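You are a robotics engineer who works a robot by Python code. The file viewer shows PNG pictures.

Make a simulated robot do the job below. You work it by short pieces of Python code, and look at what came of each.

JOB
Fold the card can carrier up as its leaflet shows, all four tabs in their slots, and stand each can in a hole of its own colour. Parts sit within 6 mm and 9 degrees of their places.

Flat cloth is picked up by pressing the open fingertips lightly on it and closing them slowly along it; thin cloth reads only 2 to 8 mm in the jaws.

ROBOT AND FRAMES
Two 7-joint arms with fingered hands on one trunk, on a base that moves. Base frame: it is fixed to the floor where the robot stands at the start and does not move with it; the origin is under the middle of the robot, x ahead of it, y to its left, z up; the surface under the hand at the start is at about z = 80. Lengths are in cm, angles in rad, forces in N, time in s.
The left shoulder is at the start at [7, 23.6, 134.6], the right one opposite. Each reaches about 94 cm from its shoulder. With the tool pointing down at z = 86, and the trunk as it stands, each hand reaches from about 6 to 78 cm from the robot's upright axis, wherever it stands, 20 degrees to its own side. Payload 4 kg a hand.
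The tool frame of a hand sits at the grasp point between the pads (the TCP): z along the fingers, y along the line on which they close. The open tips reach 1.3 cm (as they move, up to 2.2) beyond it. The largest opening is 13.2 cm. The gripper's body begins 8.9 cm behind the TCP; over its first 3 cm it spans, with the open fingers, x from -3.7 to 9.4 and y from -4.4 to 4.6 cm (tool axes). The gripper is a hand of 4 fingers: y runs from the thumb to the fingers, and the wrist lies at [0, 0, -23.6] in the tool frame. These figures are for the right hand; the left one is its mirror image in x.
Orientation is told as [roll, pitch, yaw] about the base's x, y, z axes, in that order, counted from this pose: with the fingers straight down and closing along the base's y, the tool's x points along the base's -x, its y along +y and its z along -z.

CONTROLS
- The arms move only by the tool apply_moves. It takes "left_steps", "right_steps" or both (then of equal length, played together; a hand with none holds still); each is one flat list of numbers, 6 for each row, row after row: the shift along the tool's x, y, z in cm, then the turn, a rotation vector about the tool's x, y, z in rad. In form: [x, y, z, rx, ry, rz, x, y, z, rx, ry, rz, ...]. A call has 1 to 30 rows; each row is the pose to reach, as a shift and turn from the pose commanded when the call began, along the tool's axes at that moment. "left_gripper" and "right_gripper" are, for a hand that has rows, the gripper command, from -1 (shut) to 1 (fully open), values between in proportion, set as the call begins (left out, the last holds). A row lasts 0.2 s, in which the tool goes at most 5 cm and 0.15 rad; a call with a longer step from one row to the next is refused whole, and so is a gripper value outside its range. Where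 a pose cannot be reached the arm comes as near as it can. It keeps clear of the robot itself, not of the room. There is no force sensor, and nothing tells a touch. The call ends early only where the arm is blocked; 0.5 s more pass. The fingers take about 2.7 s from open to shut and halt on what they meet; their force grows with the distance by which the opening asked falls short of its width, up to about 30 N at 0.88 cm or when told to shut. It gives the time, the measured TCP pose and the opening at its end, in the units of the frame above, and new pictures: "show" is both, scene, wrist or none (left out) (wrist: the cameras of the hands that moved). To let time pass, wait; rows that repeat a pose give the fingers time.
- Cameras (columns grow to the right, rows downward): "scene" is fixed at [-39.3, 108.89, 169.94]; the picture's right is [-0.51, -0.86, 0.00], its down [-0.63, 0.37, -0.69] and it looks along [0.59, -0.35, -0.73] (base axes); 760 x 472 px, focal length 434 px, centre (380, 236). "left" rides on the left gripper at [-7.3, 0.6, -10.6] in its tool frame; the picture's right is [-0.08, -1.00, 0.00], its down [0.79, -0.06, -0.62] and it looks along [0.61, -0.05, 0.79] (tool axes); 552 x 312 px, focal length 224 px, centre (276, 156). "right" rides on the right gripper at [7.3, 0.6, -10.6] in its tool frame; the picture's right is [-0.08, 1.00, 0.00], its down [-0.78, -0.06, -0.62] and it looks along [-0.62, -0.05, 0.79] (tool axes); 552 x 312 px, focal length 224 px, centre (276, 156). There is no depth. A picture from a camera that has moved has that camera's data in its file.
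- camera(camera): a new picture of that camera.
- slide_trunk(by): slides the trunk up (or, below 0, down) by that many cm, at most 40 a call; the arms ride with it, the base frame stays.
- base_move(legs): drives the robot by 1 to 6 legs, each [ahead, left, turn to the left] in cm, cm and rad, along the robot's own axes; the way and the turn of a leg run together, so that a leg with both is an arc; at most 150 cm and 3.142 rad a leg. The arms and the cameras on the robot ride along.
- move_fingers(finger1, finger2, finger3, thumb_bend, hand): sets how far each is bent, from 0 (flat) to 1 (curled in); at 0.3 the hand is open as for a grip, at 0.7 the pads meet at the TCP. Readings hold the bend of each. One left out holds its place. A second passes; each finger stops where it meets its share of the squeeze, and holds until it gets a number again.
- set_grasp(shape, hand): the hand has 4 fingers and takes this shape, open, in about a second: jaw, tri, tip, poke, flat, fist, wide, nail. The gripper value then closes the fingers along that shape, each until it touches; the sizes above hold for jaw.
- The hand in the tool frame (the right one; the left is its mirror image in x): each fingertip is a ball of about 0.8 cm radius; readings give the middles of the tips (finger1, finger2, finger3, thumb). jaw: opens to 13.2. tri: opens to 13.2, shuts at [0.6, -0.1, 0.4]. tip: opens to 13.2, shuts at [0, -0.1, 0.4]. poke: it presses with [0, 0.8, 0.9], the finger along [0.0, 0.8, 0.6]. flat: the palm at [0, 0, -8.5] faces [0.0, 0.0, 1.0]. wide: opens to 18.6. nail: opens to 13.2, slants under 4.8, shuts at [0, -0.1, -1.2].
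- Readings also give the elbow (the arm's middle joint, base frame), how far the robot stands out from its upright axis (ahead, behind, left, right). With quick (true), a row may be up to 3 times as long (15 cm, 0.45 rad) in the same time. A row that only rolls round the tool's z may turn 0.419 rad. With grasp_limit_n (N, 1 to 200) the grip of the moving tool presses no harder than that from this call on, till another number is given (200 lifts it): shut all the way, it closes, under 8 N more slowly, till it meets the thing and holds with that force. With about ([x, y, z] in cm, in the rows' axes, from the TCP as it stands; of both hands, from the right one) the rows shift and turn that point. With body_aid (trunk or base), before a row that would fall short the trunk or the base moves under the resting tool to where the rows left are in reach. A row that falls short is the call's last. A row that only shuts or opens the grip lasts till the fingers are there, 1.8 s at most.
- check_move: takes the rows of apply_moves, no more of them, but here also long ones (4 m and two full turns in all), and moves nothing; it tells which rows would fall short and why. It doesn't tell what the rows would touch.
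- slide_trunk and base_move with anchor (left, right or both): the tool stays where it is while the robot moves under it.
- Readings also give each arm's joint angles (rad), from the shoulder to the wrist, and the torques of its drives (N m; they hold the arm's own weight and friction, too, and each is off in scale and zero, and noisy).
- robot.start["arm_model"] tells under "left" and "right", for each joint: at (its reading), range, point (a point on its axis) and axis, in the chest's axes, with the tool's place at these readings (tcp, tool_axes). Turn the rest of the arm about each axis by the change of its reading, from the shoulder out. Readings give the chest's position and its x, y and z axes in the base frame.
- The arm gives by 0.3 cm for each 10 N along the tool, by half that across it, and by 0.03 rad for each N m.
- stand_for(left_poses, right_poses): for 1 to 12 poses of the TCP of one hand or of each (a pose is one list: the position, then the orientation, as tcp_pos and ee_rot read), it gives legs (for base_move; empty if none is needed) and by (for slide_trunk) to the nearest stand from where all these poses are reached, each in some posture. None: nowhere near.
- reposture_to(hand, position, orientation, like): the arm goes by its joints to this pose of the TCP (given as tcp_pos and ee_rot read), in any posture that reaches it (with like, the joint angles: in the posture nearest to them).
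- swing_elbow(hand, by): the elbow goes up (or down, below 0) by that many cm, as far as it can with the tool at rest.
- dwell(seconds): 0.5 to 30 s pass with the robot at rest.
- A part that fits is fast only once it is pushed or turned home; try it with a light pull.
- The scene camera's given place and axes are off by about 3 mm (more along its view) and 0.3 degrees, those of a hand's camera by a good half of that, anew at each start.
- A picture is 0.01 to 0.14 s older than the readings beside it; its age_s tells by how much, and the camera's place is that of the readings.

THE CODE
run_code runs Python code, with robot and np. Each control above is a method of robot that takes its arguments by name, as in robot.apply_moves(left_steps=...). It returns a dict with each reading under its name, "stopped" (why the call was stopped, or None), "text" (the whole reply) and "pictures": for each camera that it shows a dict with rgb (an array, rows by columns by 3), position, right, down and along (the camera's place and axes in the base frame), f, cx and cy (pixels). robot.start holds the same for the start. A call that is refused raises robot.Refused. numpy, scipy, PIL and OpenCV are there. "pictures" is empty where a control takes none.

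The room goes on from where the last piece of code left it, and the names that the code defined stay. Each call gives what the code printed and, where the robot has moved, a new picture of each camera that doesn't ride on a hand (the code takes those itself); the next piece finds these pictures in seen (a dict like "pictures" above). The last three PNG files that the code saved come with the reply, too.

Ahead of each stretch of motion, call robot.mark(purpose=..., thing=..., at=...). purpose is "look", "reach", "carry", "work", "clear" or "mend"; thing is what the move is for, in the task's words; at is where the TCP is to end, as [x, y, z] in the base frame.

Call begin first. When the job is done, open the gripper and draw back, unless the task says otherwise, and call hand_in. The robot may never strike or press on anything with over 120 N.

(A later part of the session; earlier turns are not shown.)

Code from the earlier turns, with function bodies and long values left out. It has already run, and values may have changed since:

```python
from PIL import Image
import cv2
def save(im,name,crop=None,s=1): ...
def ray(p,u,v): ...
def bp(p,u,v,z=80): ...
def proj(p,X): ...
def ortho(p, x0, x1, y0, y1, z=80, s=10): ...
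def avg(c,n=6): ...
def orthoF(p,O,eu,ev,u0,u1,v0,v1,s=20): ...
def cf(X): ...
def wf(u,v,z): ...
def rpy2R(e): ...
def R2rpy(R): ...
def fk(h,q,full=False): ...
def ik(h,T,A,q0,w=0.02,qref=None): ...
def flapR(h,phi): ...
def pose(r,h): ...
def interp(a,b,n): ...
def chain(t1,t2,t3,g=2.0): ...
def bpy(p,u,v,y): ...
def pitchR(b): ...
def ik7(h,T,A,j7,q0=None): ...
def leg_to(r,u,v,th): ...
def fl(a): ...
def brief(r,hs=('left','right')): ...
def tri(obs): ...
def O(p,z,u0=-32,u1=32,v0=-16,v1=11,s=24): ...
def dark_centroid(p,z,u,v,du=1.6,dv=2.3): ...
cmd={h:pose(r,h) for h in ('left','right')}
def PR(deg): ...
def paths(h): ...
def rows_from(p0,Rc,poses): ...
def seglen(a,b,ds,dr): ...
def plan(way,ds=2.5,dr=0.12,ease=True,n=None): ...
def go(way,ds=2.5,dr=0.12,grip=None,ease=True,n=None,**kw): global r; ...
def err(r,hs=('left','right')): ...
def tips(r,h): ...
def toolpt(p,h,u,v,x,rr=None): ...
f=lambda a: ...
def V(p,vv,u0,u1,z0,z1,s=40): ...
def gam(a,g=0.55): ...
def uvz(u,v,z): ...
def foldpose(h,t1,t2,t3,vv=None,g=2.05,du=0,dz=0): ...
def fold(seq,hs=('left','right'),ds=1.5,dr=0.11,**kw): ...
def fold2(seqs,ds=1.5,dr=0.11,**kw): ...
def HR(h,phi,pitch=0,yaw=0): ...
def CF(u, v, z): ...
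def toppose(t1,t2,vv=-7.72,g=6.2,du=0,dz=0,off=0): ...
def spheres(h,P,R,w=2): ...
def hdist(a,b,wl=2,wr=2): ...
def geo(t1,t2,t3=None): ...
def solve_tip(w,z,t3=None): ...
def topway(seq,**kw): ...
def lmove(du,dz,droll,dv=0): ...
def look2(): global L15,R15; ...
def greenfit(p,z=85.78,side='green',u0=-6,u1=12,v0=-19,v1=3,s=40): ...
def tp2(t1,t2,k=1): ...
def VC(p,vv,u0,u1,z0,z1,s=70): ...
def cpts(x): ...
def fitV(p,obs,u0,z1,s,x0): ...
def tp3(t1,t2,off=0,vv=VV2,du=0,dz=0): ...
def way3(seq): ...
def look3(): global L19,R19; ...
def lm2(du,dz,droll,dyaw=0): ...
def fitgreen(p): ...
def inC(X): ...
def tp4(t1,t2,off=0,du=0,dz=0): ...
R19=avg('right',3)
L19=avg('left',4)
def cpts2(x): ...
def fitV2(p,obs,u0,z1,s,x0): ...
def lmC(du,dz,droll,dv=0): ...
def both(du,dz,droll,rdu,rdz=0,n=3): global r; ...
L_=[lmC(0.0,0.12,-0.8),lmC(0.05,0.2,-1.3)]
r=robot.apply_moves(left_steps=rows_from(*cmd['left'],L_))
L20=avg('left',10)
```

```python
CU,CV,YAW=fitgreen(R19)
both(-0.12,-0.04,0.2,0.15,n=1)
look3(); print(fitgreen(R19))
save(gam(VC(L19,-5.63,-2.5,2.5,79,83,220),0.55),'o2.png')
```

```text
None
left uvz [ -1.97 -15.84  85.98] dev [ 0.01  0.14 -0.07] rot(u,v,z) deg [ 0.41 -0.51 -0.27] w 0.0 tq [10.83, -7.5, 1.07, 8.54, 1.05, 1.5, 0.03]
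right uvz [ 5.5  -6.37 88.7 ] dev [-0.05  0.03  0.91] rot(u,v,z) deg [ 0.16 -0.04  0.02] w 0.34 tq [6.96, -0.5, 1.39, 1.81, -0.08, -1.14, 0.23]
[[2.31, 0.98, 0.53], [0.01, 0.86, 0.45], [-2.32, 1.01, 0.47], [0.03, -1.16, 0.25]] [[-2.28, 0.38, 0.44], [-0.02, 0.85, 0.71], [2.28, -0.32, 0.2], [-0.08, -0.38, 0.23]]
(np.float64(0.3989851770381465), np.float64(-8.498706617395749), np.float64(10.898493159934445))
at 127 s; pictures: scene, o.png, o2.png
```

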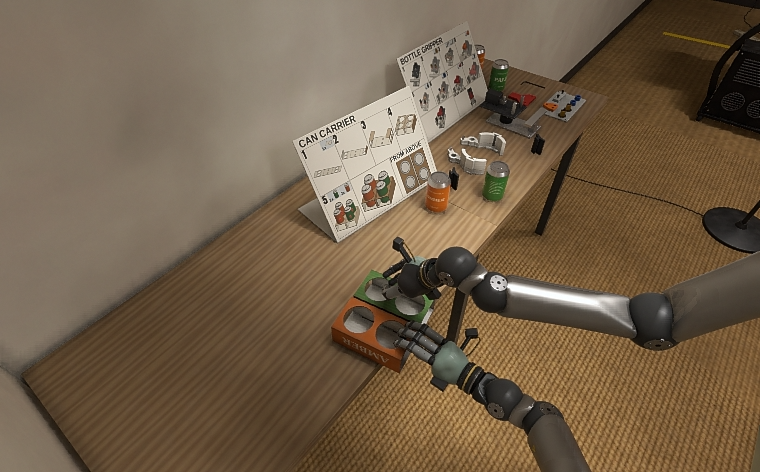

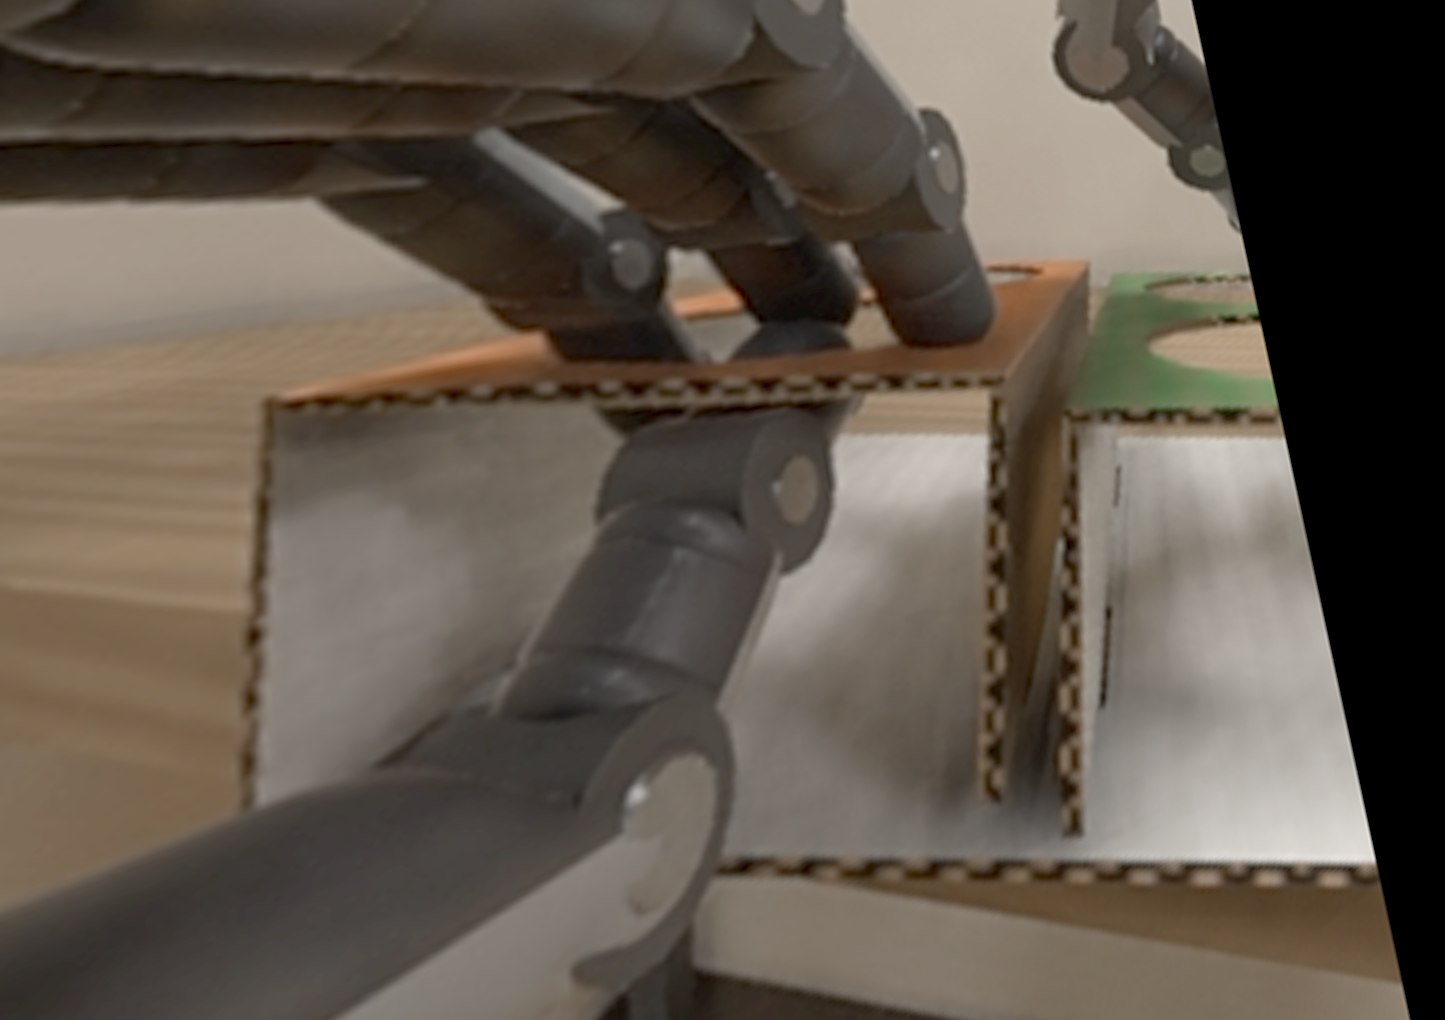

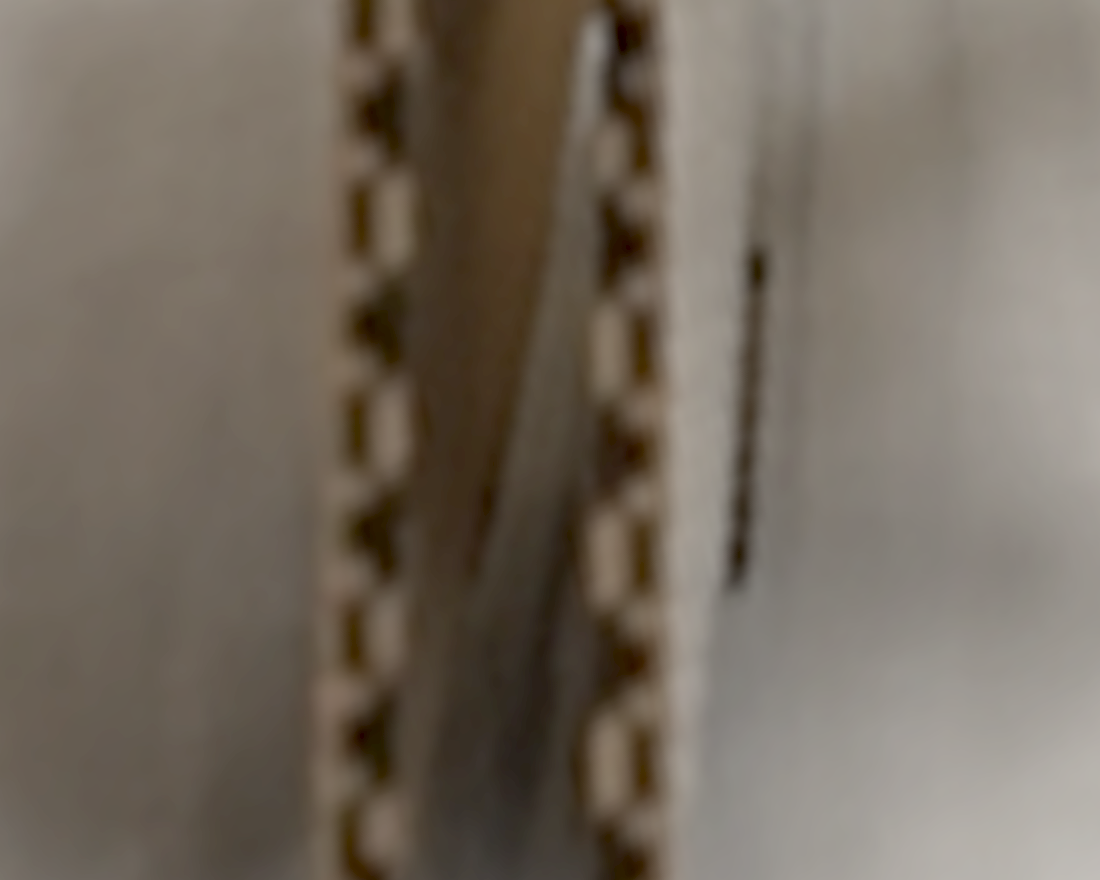

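```python
CU,CV,YAW=fitgreen(R19)
both(-0.15,-0.08,0.5,0.22,n=3)
look3(); print(fitgreen(R19))
save(gam(VC(L19,-5.63,-2.5,2.5,79,83,220),0.55),'o2.png')
```

```text
None
left uvz [ -2.05 -15.9   85.95] dev [ 0.07  0.11 -0.02] rot(u,v,z) deg [ 0.22 -0.55 -0.02] w 0.0 tq [9.52, -6.4, 1.98, 8.22, 1.7, 1.32, 0.08]
right uvz [ 5.65 -6.27 88.6 ] dev [-0.11  0.08  0.81] rot(u,v,z) deg [0.11 0.09 0.13] w 0.33 tq [7.75, -0.42, 1.78, 2.78, 0.18, -0.98, 0.15]
[[2.31, 0.98, 0.53], [0.01, 0.86, 0.45], [-2.29, 0.81, 0.42], [0.03, -1.16, 0.25]] [[-2.28, 0.38, 0.44], [0.11, 0.72, 0.72], [2.28, -0.32, 0.2], [-0.08, -0.38, 0.23]]
(np.float64(0.40000731446306204), np.float64(-8.491741039366547), np.float64(10.642745068328297))
at 128 s; pictures: scene, o.png, o2.png
```

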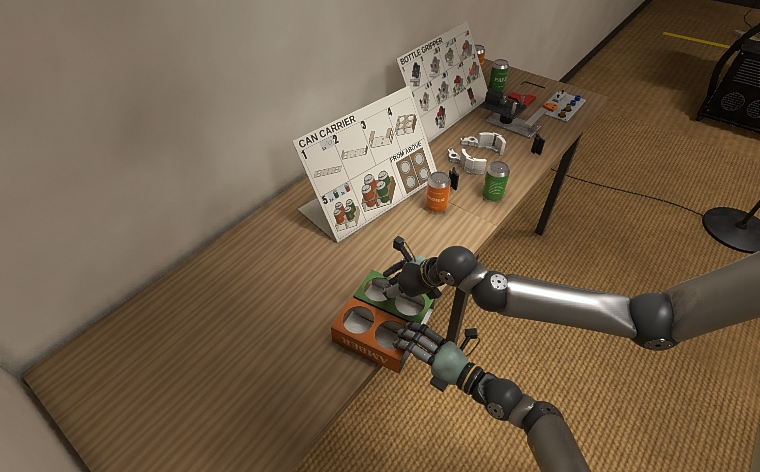

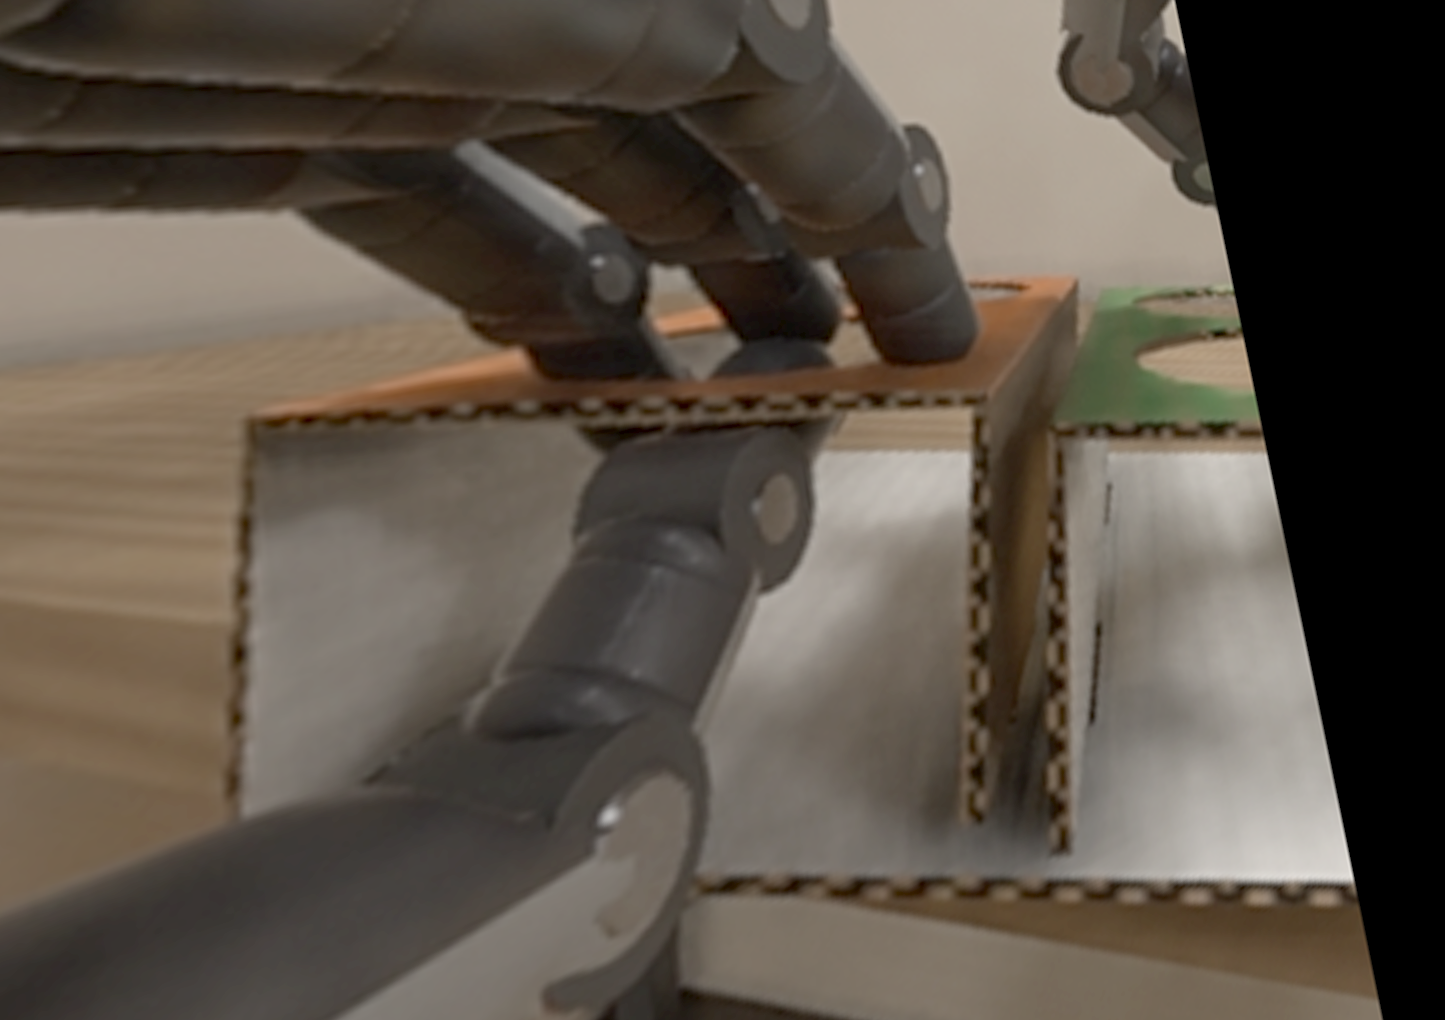

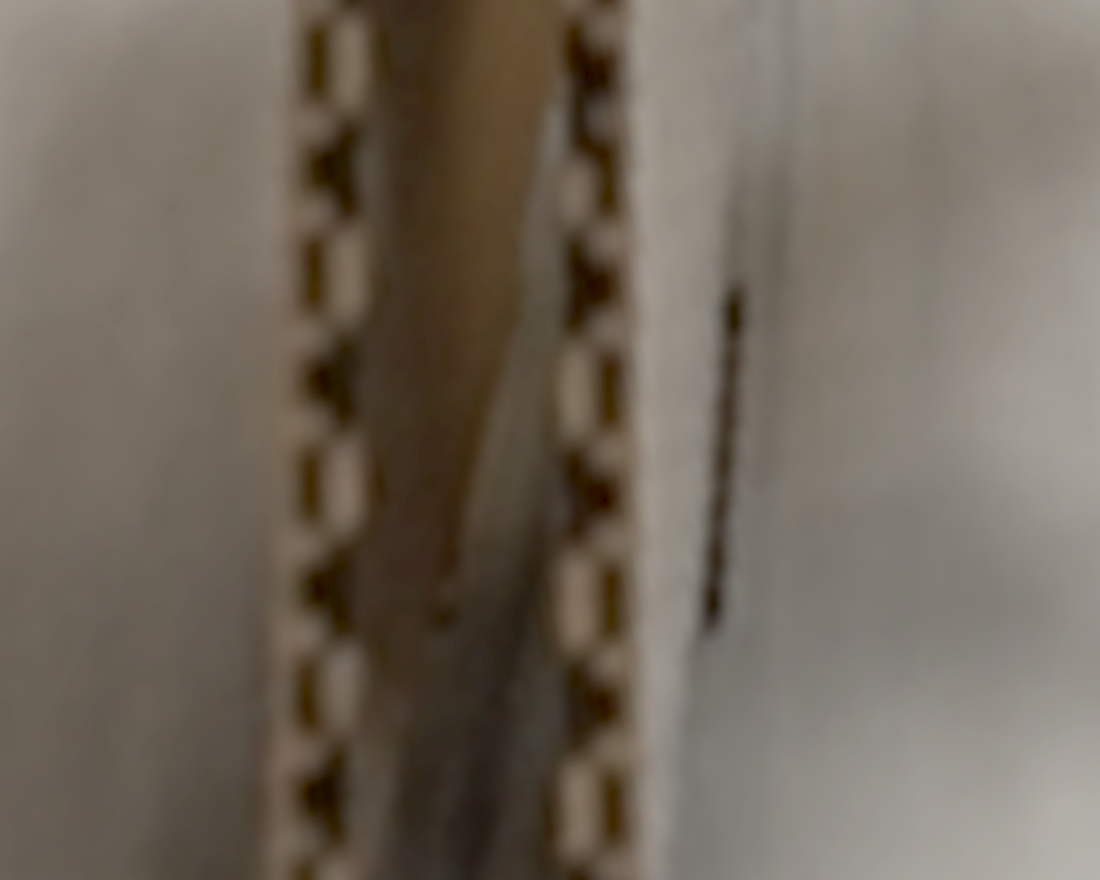

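```python
L_=[lmC(-0.01,-0.1,0.7),lmC(0.0,-0.22,1.4),lmC(0.03,-0.34,2.0),lmC(0.05,-0.46,2.6)]
robot.mark(purpose='work',thing='can carrier: left tabs into their slots',at=[float(x) for x in L_[-1][0]])
r=robot.apply_moves(left_steps=rows_from(*cmd['left'],L_)); cmd['left']=L_[-1]
print(r['stopped']); err(r); print(r['left_fingertips'])
look3(); print(fitgreen(R19))
save(gam(VC(L19,-5.63,-2.5,2.5,79,83,220),0.55),'o3.png')
```

```text
None
left uvz [ -2.11 -15.84  85.76] dev [-0.03  0.16  0.25] rot(u,v,z) deg [ 0.44 -0.76 -0.34] w 0.0 tq [7.97, -4.79, 1.69, 6.07, 0.99, 0.22, -0.05]
right uvz [ 5.6  -6.37 88.69] dev [-0.17 -0.01  0.9 ] rot(u,v,z) deg [0.16 0.13 0.17] w 0.33 tq [8.69, 0.5, 2.2, 2.07, 0.34, -0.99, 0.14]
[[-2.28, 0.38, 0.44], [-0.04, 0.85, 0.74], [2.29, -0.34, 0.11], [-0.08, -0.38, 0.23]]
(np.float64(0.34962861479701157), np.float64(-8.571728830600556), np.float64(10.666235608835484))
at 130 s; pictures: scene, o.png, o2.png, o3.png
```

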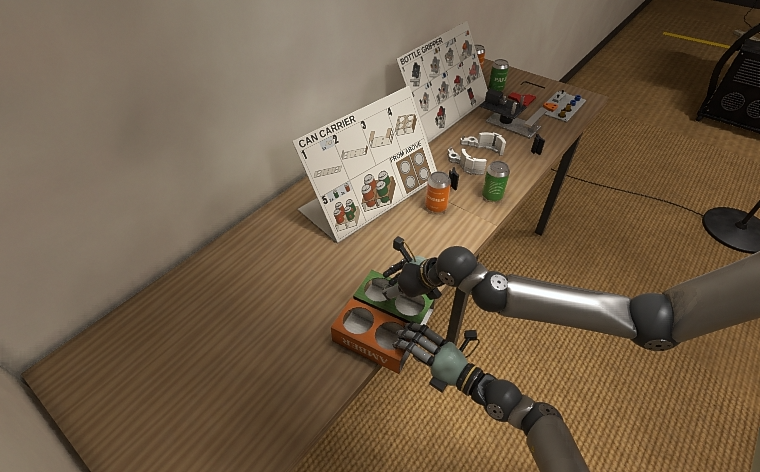

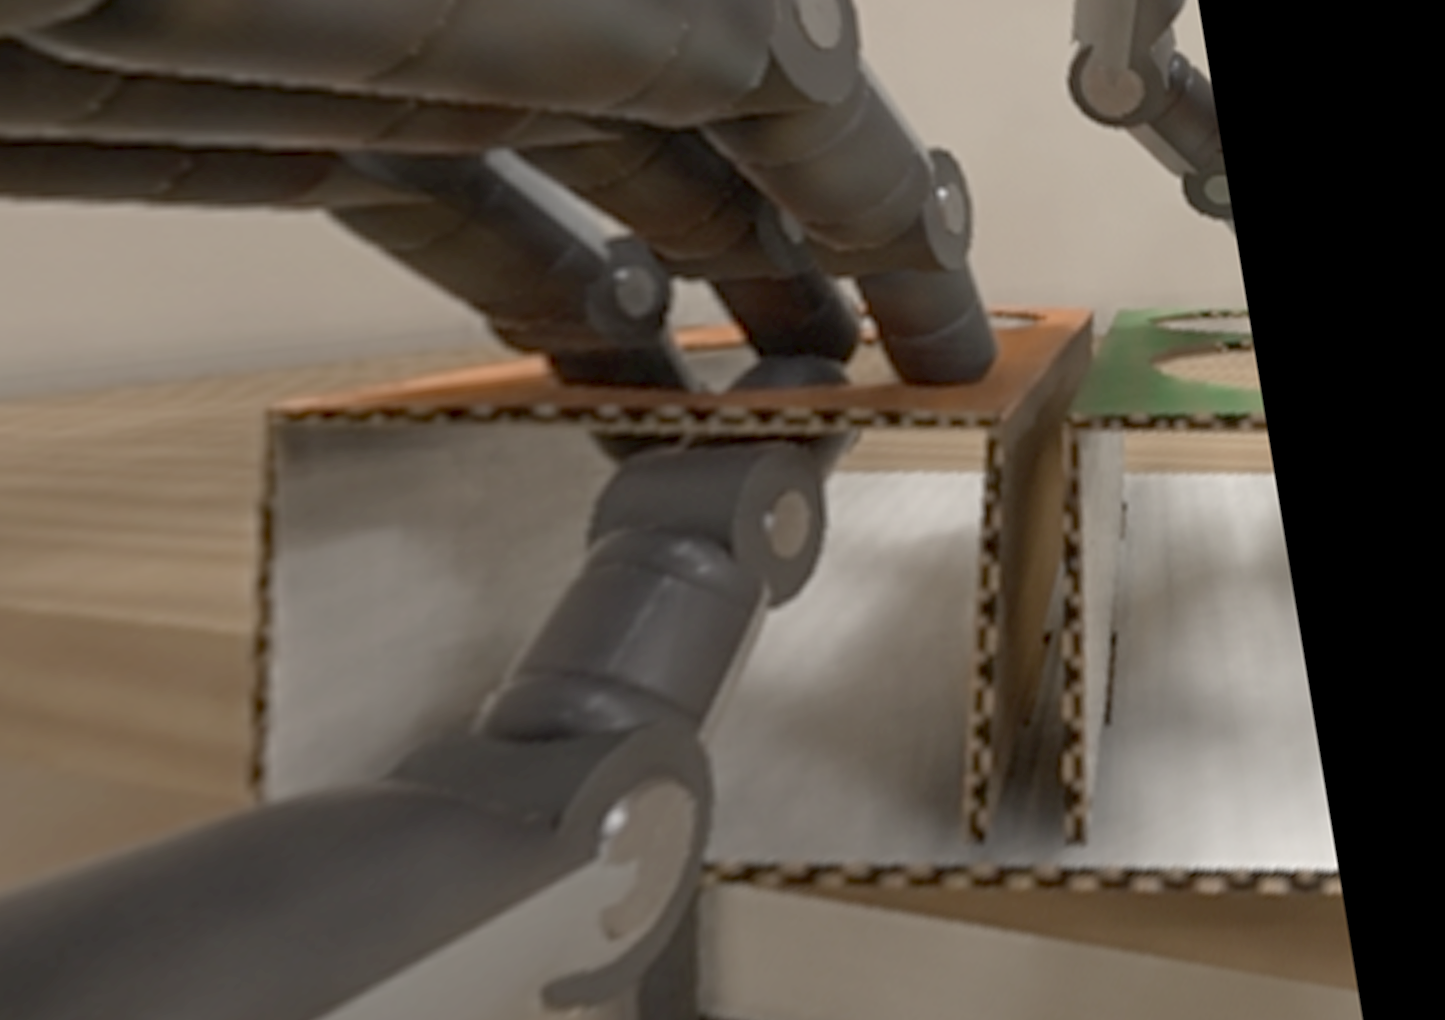

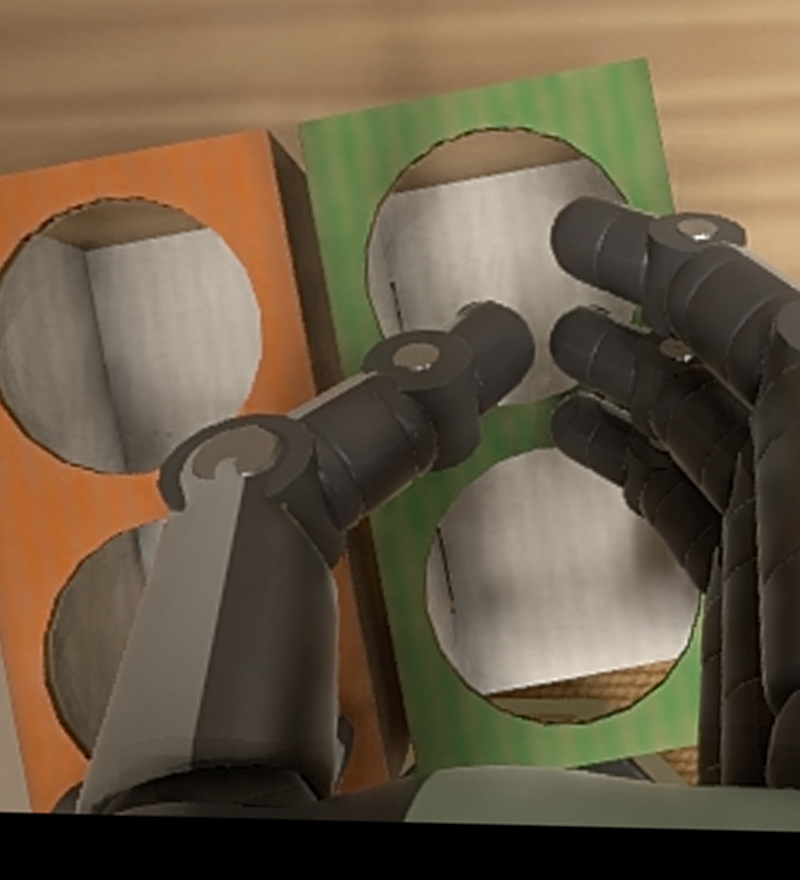

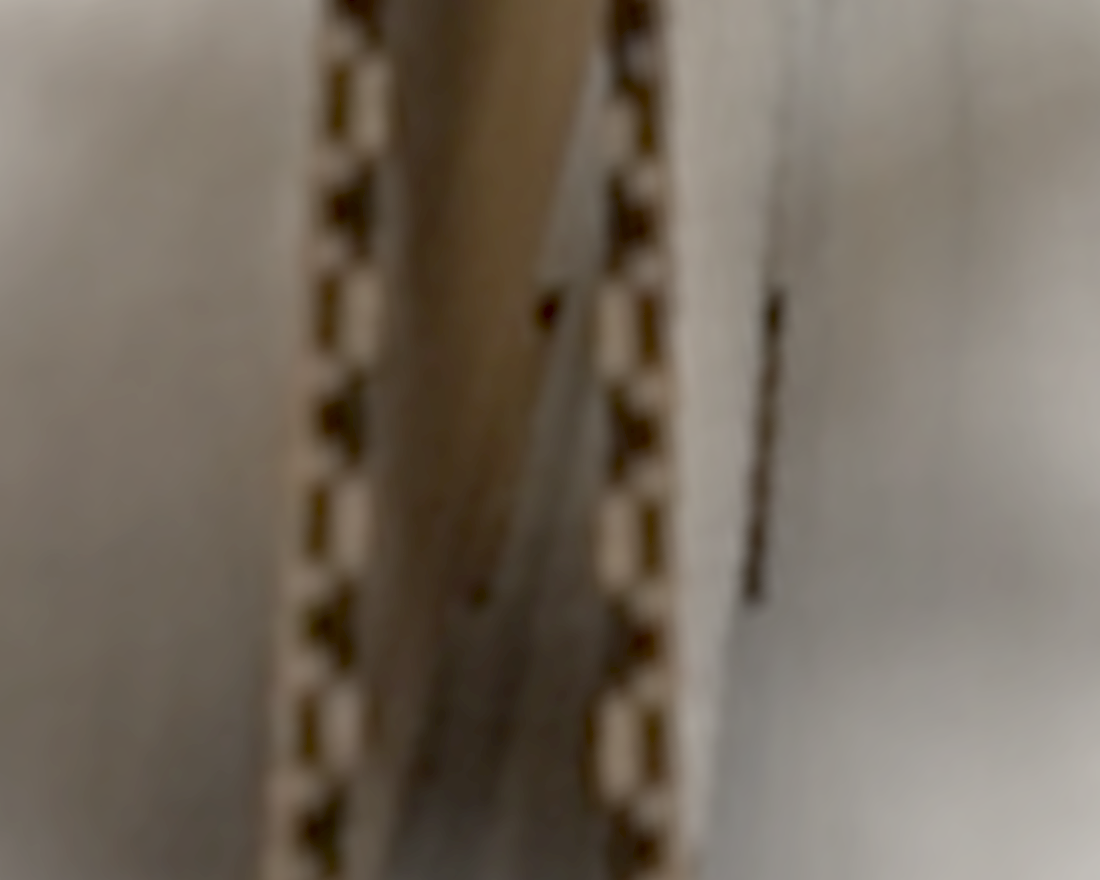

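```python
S=avg('scene',10)
save(gam(S['rgb'],0.75),'s1.png',crop=(400,140,540,230),s=9)
save(gam(S['rgb'],0.75),'s2.png',crop=(440,25,610,145),s=8)
```

```text
at 130 s; pictures: s1.png, s2.png
```

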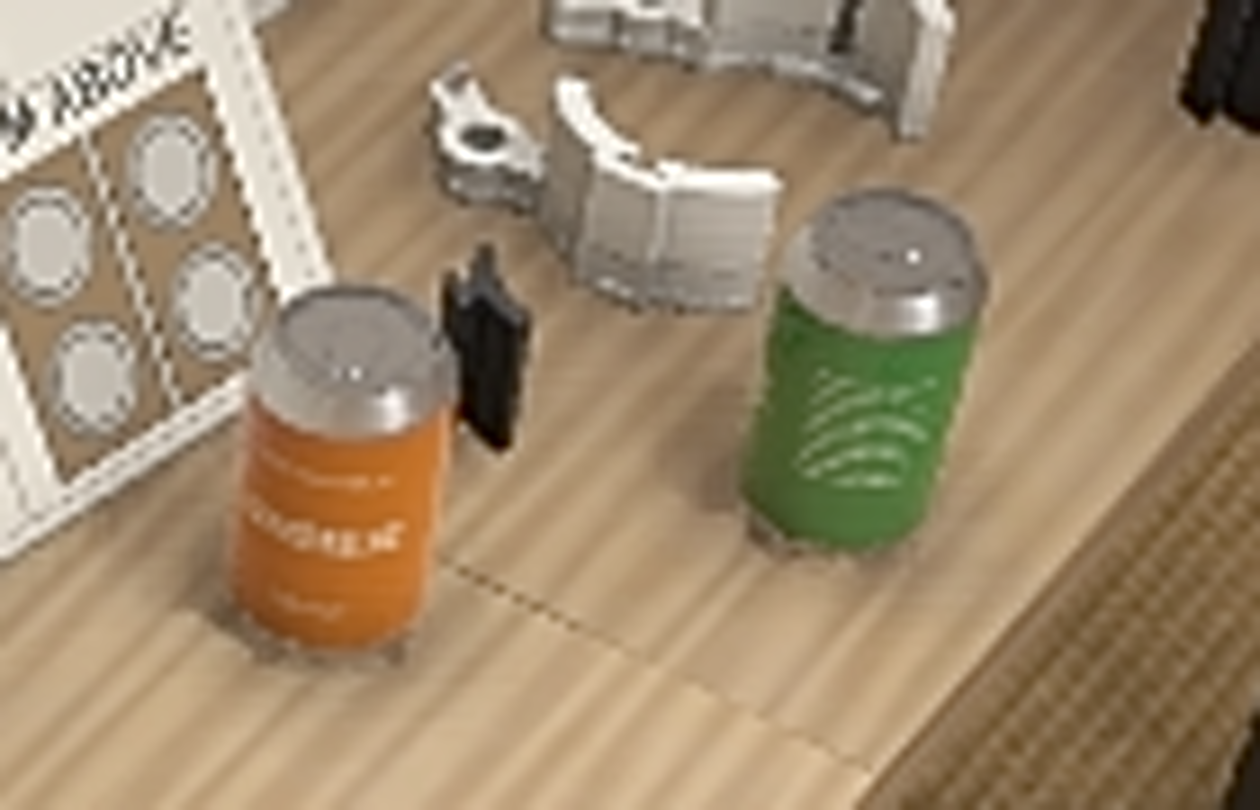

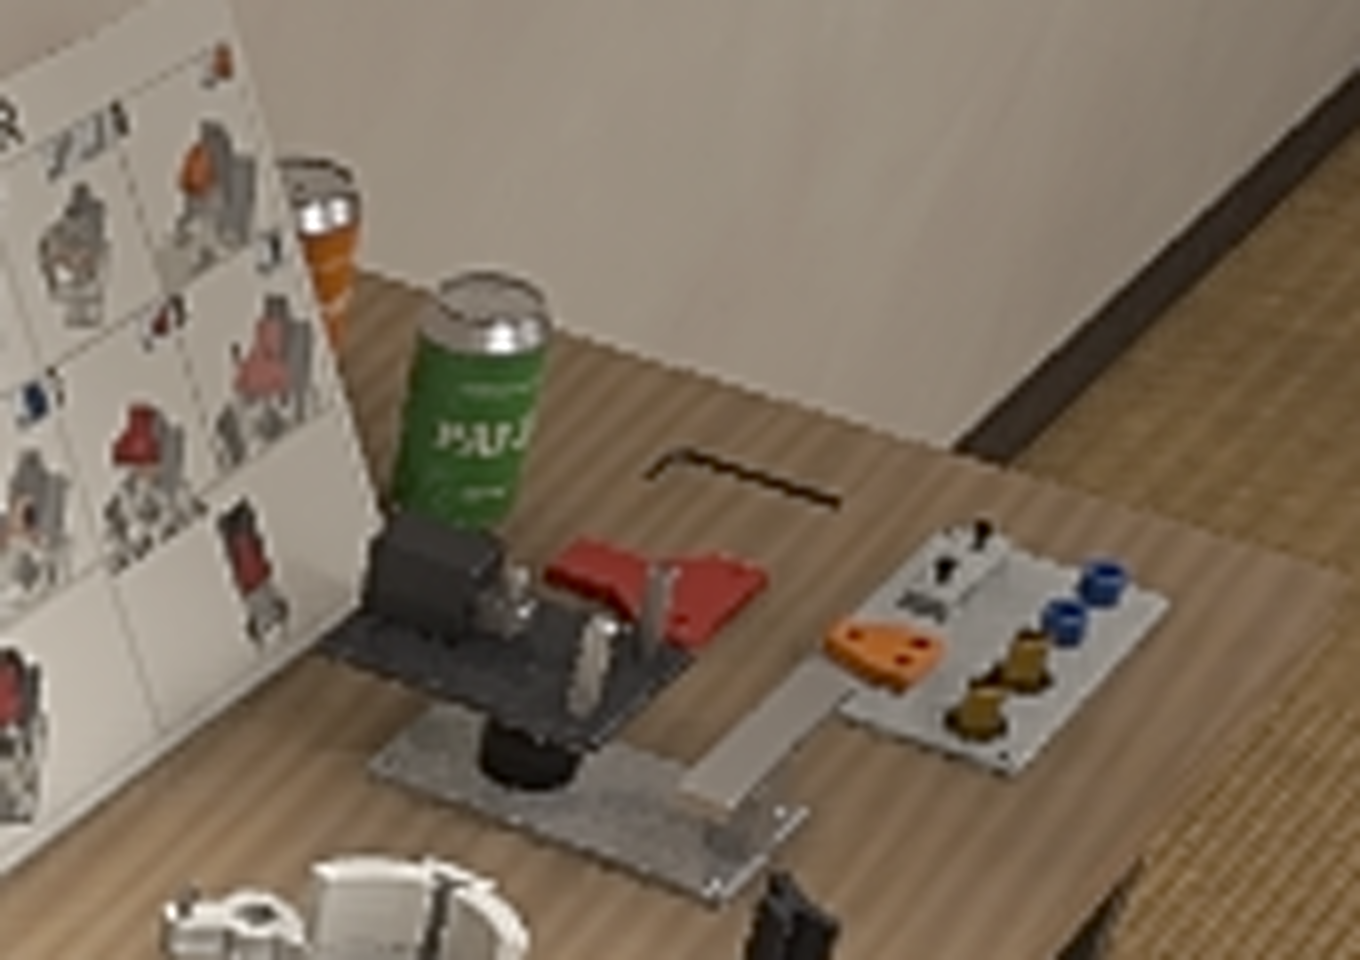

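```python
def px(a,b,x0,y0,s): return (a+0.5)/s-0.5+x0,(b+0.5)/s-0.5+y0
tops=dict(A1=px(353,337,400,140,9),G1=px(893,242,400,140,9),G2=px(491,298,440,25,8),A2=px(311,180,440,25,8))
def canrings(c,H=11.5,z0=80,R=3.3):
    a=np.linspace(0,2*np.pi,73); out=[]
    for rr,z in[(2.7,H),(R,H-1.5),(R,0.8),(2.5,0)]:
        out.append(np.c_[c[0]+rr*np.cos(a),c[1]+rr*np.sin(a),np.full_like(a,z0+z)])
    return out
def overlay(p,curves,name,crop=None,s=2,g=0.75,col=(0,255,255)):
    crop=crop or (0,0,p['rgb'].shape[1],p['rgb'].shape[0])
    a=cv2.resize(gam(p['rgb'],g)[crop[1]:crop[3],crop[0]:crop[2]],None,fx=s,fy=s,interpolation=cv2.INTER_CUBIC).copy()
    for c in curves:
        q=(proj(p,c)-crop[:2]+0.5)*s-0.5
        cv2.polylines(a,[np.round(q*16).astype(np.int32)],False,col,1,cv2.LINE_AA,4)
    Image.fromarray(a).save(name)
can={k:bp(S,*v,z=91.5) for k,v in tops.items()}
for k in can: print(k,cf(can[k]))
overlay(S,sum([canrings(can[k]) for k in can],[]),'s1.png',(400,140,540,230),9)
overlay(S,sum([canrings(can[k]) for k in can],[]),'s2.png',(440,25,610,145),8)
for n,(a,b) in dict(tblFarR=(1345,580),tblR2=(360,268),leafR=(385,520),leafL=(0,880),allen=(740,475),tray=(1015,775)).items(): print(n,cf(bp(S,*px(a,b,440,25,8))))
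```

```text
A1 [43.01  4.42 91.5 ]
G1 [58.05 -6.62 91.5 ]
G2 [119.52  24.99  91.5 ]
A2 [126.01  38.93  91.5 ]
tblFarR [141.86 -14.18  80.  ]
tblR2 [142.14  42.75  80.  ]
leafR [116.83  27.14  80.  ]
leafL [76.41 24.63 80.  ]
allen [132.88  14.74  80.  ]
tray [113.78  -8.17  80.  ]
at 130 s; pictures: s1.png, s2.png
```

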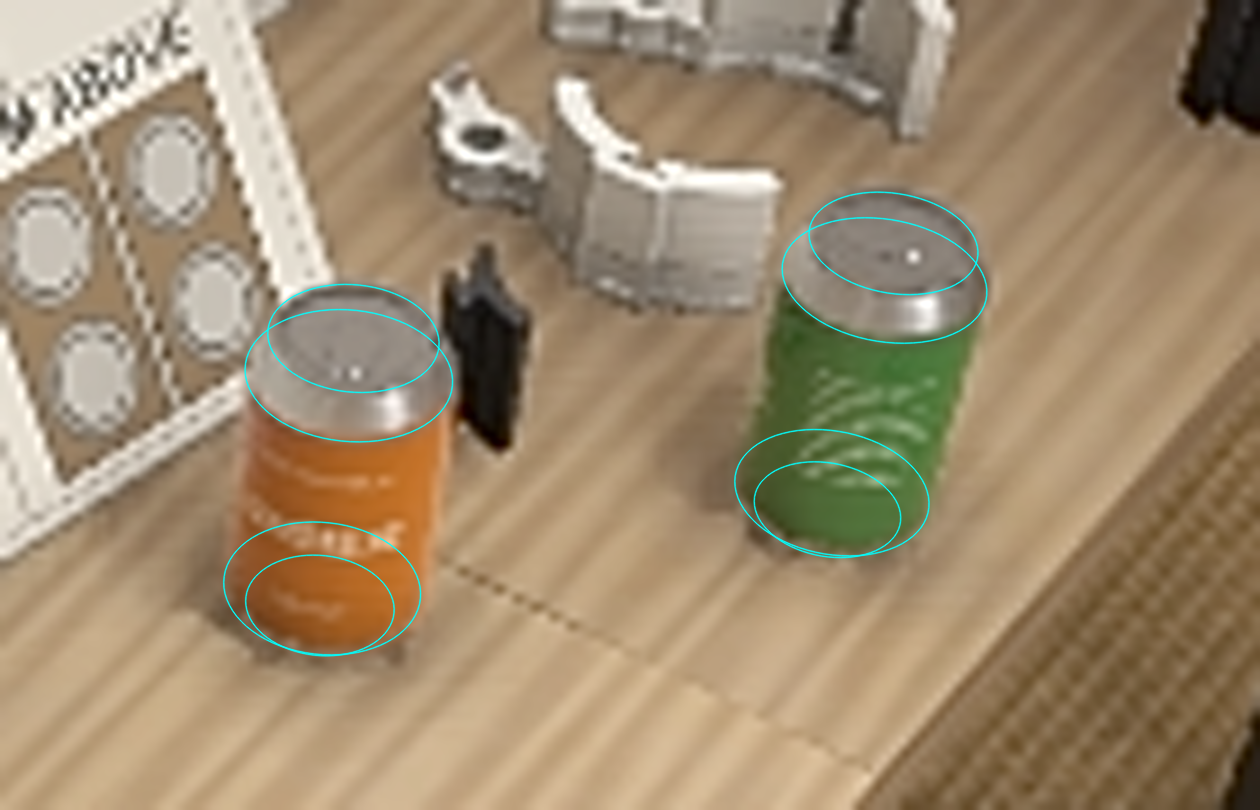

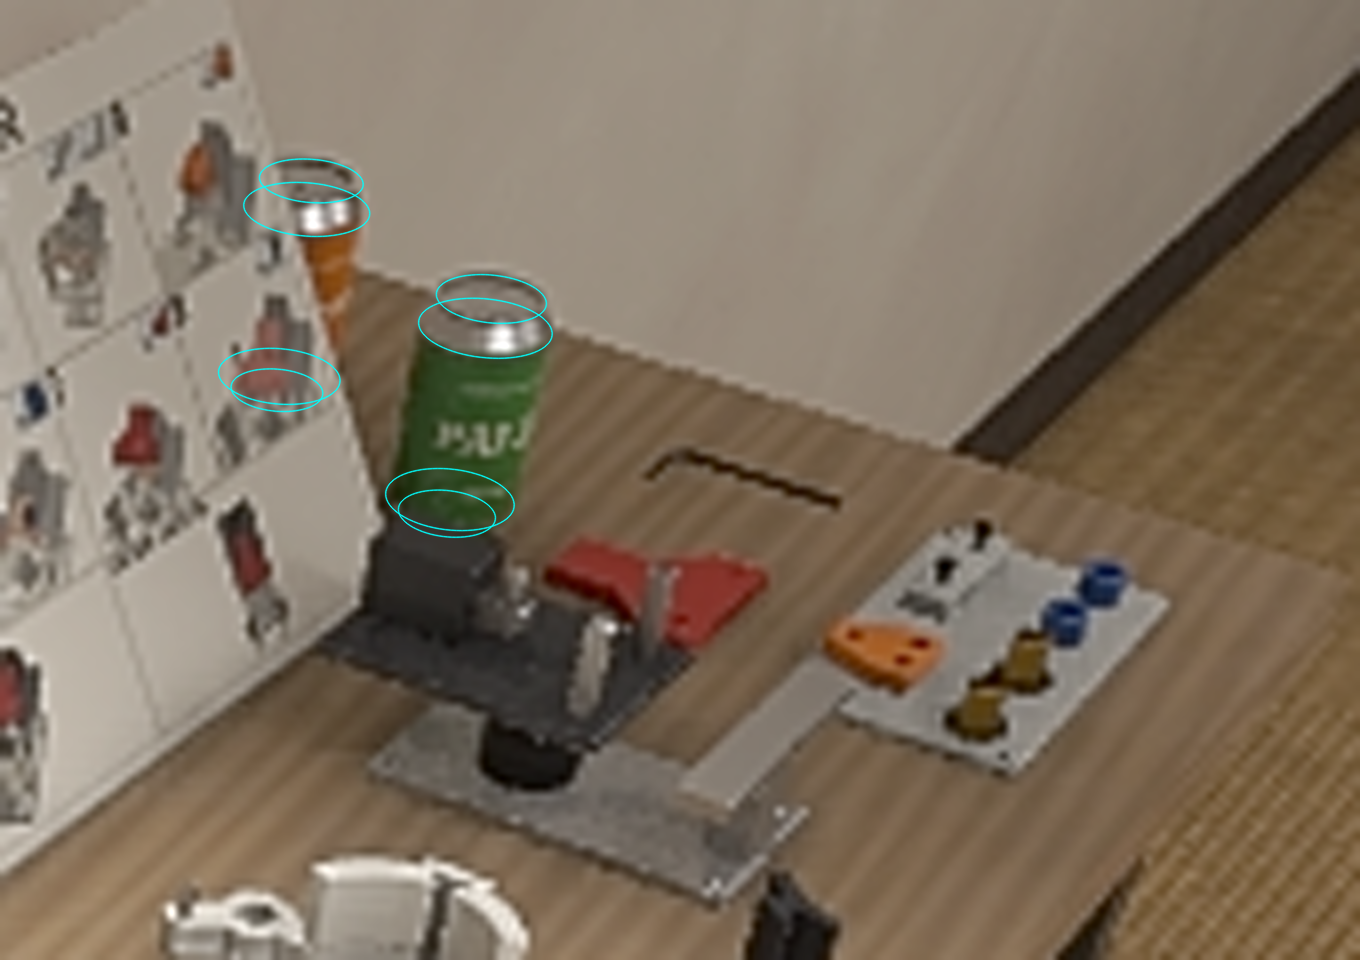

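```python
save(gam(S['rgb'],0.6),'s1.png',crop=(480,0,760,300),s=4)
im=O(S,0.0,-20,330,-170,60,3.5); save(gam(im,0.6),'s2.png')
im=O(S,80.0,0,150,-20,50,9); save(gam(im,0.7),'s3.png')
print(robot.start['text'])
```

```text
time_s: 0.0
left_tcp_pos: [34.78, 44.11, 103.89]
left_ee_rot: [-0.001, 0.001, -0.002]
left_grip_width: 13.18
left_shape: jaw
left_bend: [0.3, 0.3, 0.3, 0.3]
left_fingertips: [[-2.3, 7.35, 0.45], [-0.07, 7.47, 0.55], [2.28, 7.34, 0.54], [0.07, -7.65, 0.38]]
left_joint angles: [-0.103, 1.993, -0.176, 2.265, -1.086, 0.147, -2.426]
left_joint torques: [7.21, 12.48, 6.84, -1.08, 0.11, 0.08, 0.16]
left_elbow: [11.47, 55.39, 147.84]
right_tcp_pos: [48.39, 2.27, 103.62]
right_ee_rot: [-0.001, 0.003, 0.0]
right_grip_width: 13.22
right_shape: jaw
right_bend: [0.3, 0.3, 0.3, 0.3]
right_fingertips: [[2.26, 7.36, 0.49], [0.0, 7.4, 0.47], [-2.37, 7.35, 0.5], [0.07, -7.49, 0.37]]
right_joint angles: [1.854, 0.108, -1.911, 1.681, -1.232, 0.244, 1.567]
right_joint torques: [20.7, 4.71, 9.3, -2.24, 0.12, 0.28, 0.12]
right_elbow: [40.58, -24.22, 143.31]
trunk travel left (down, up): [-82.5, 11.5]
robot x, y, heading: [-0.15, -0.01, -0.002]
stands out: [52.4, 28.8, 64.0, 30.5]
chest position: [0.31, 0.35, 134.57]
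chest axes: [[1.0, 0.0, -0.003], [0.0, 1.0, -0.0018], [0.003, 0.0018, 1.0]]
at 130 s; pictures: s1.png, s2.png, s3.png
```

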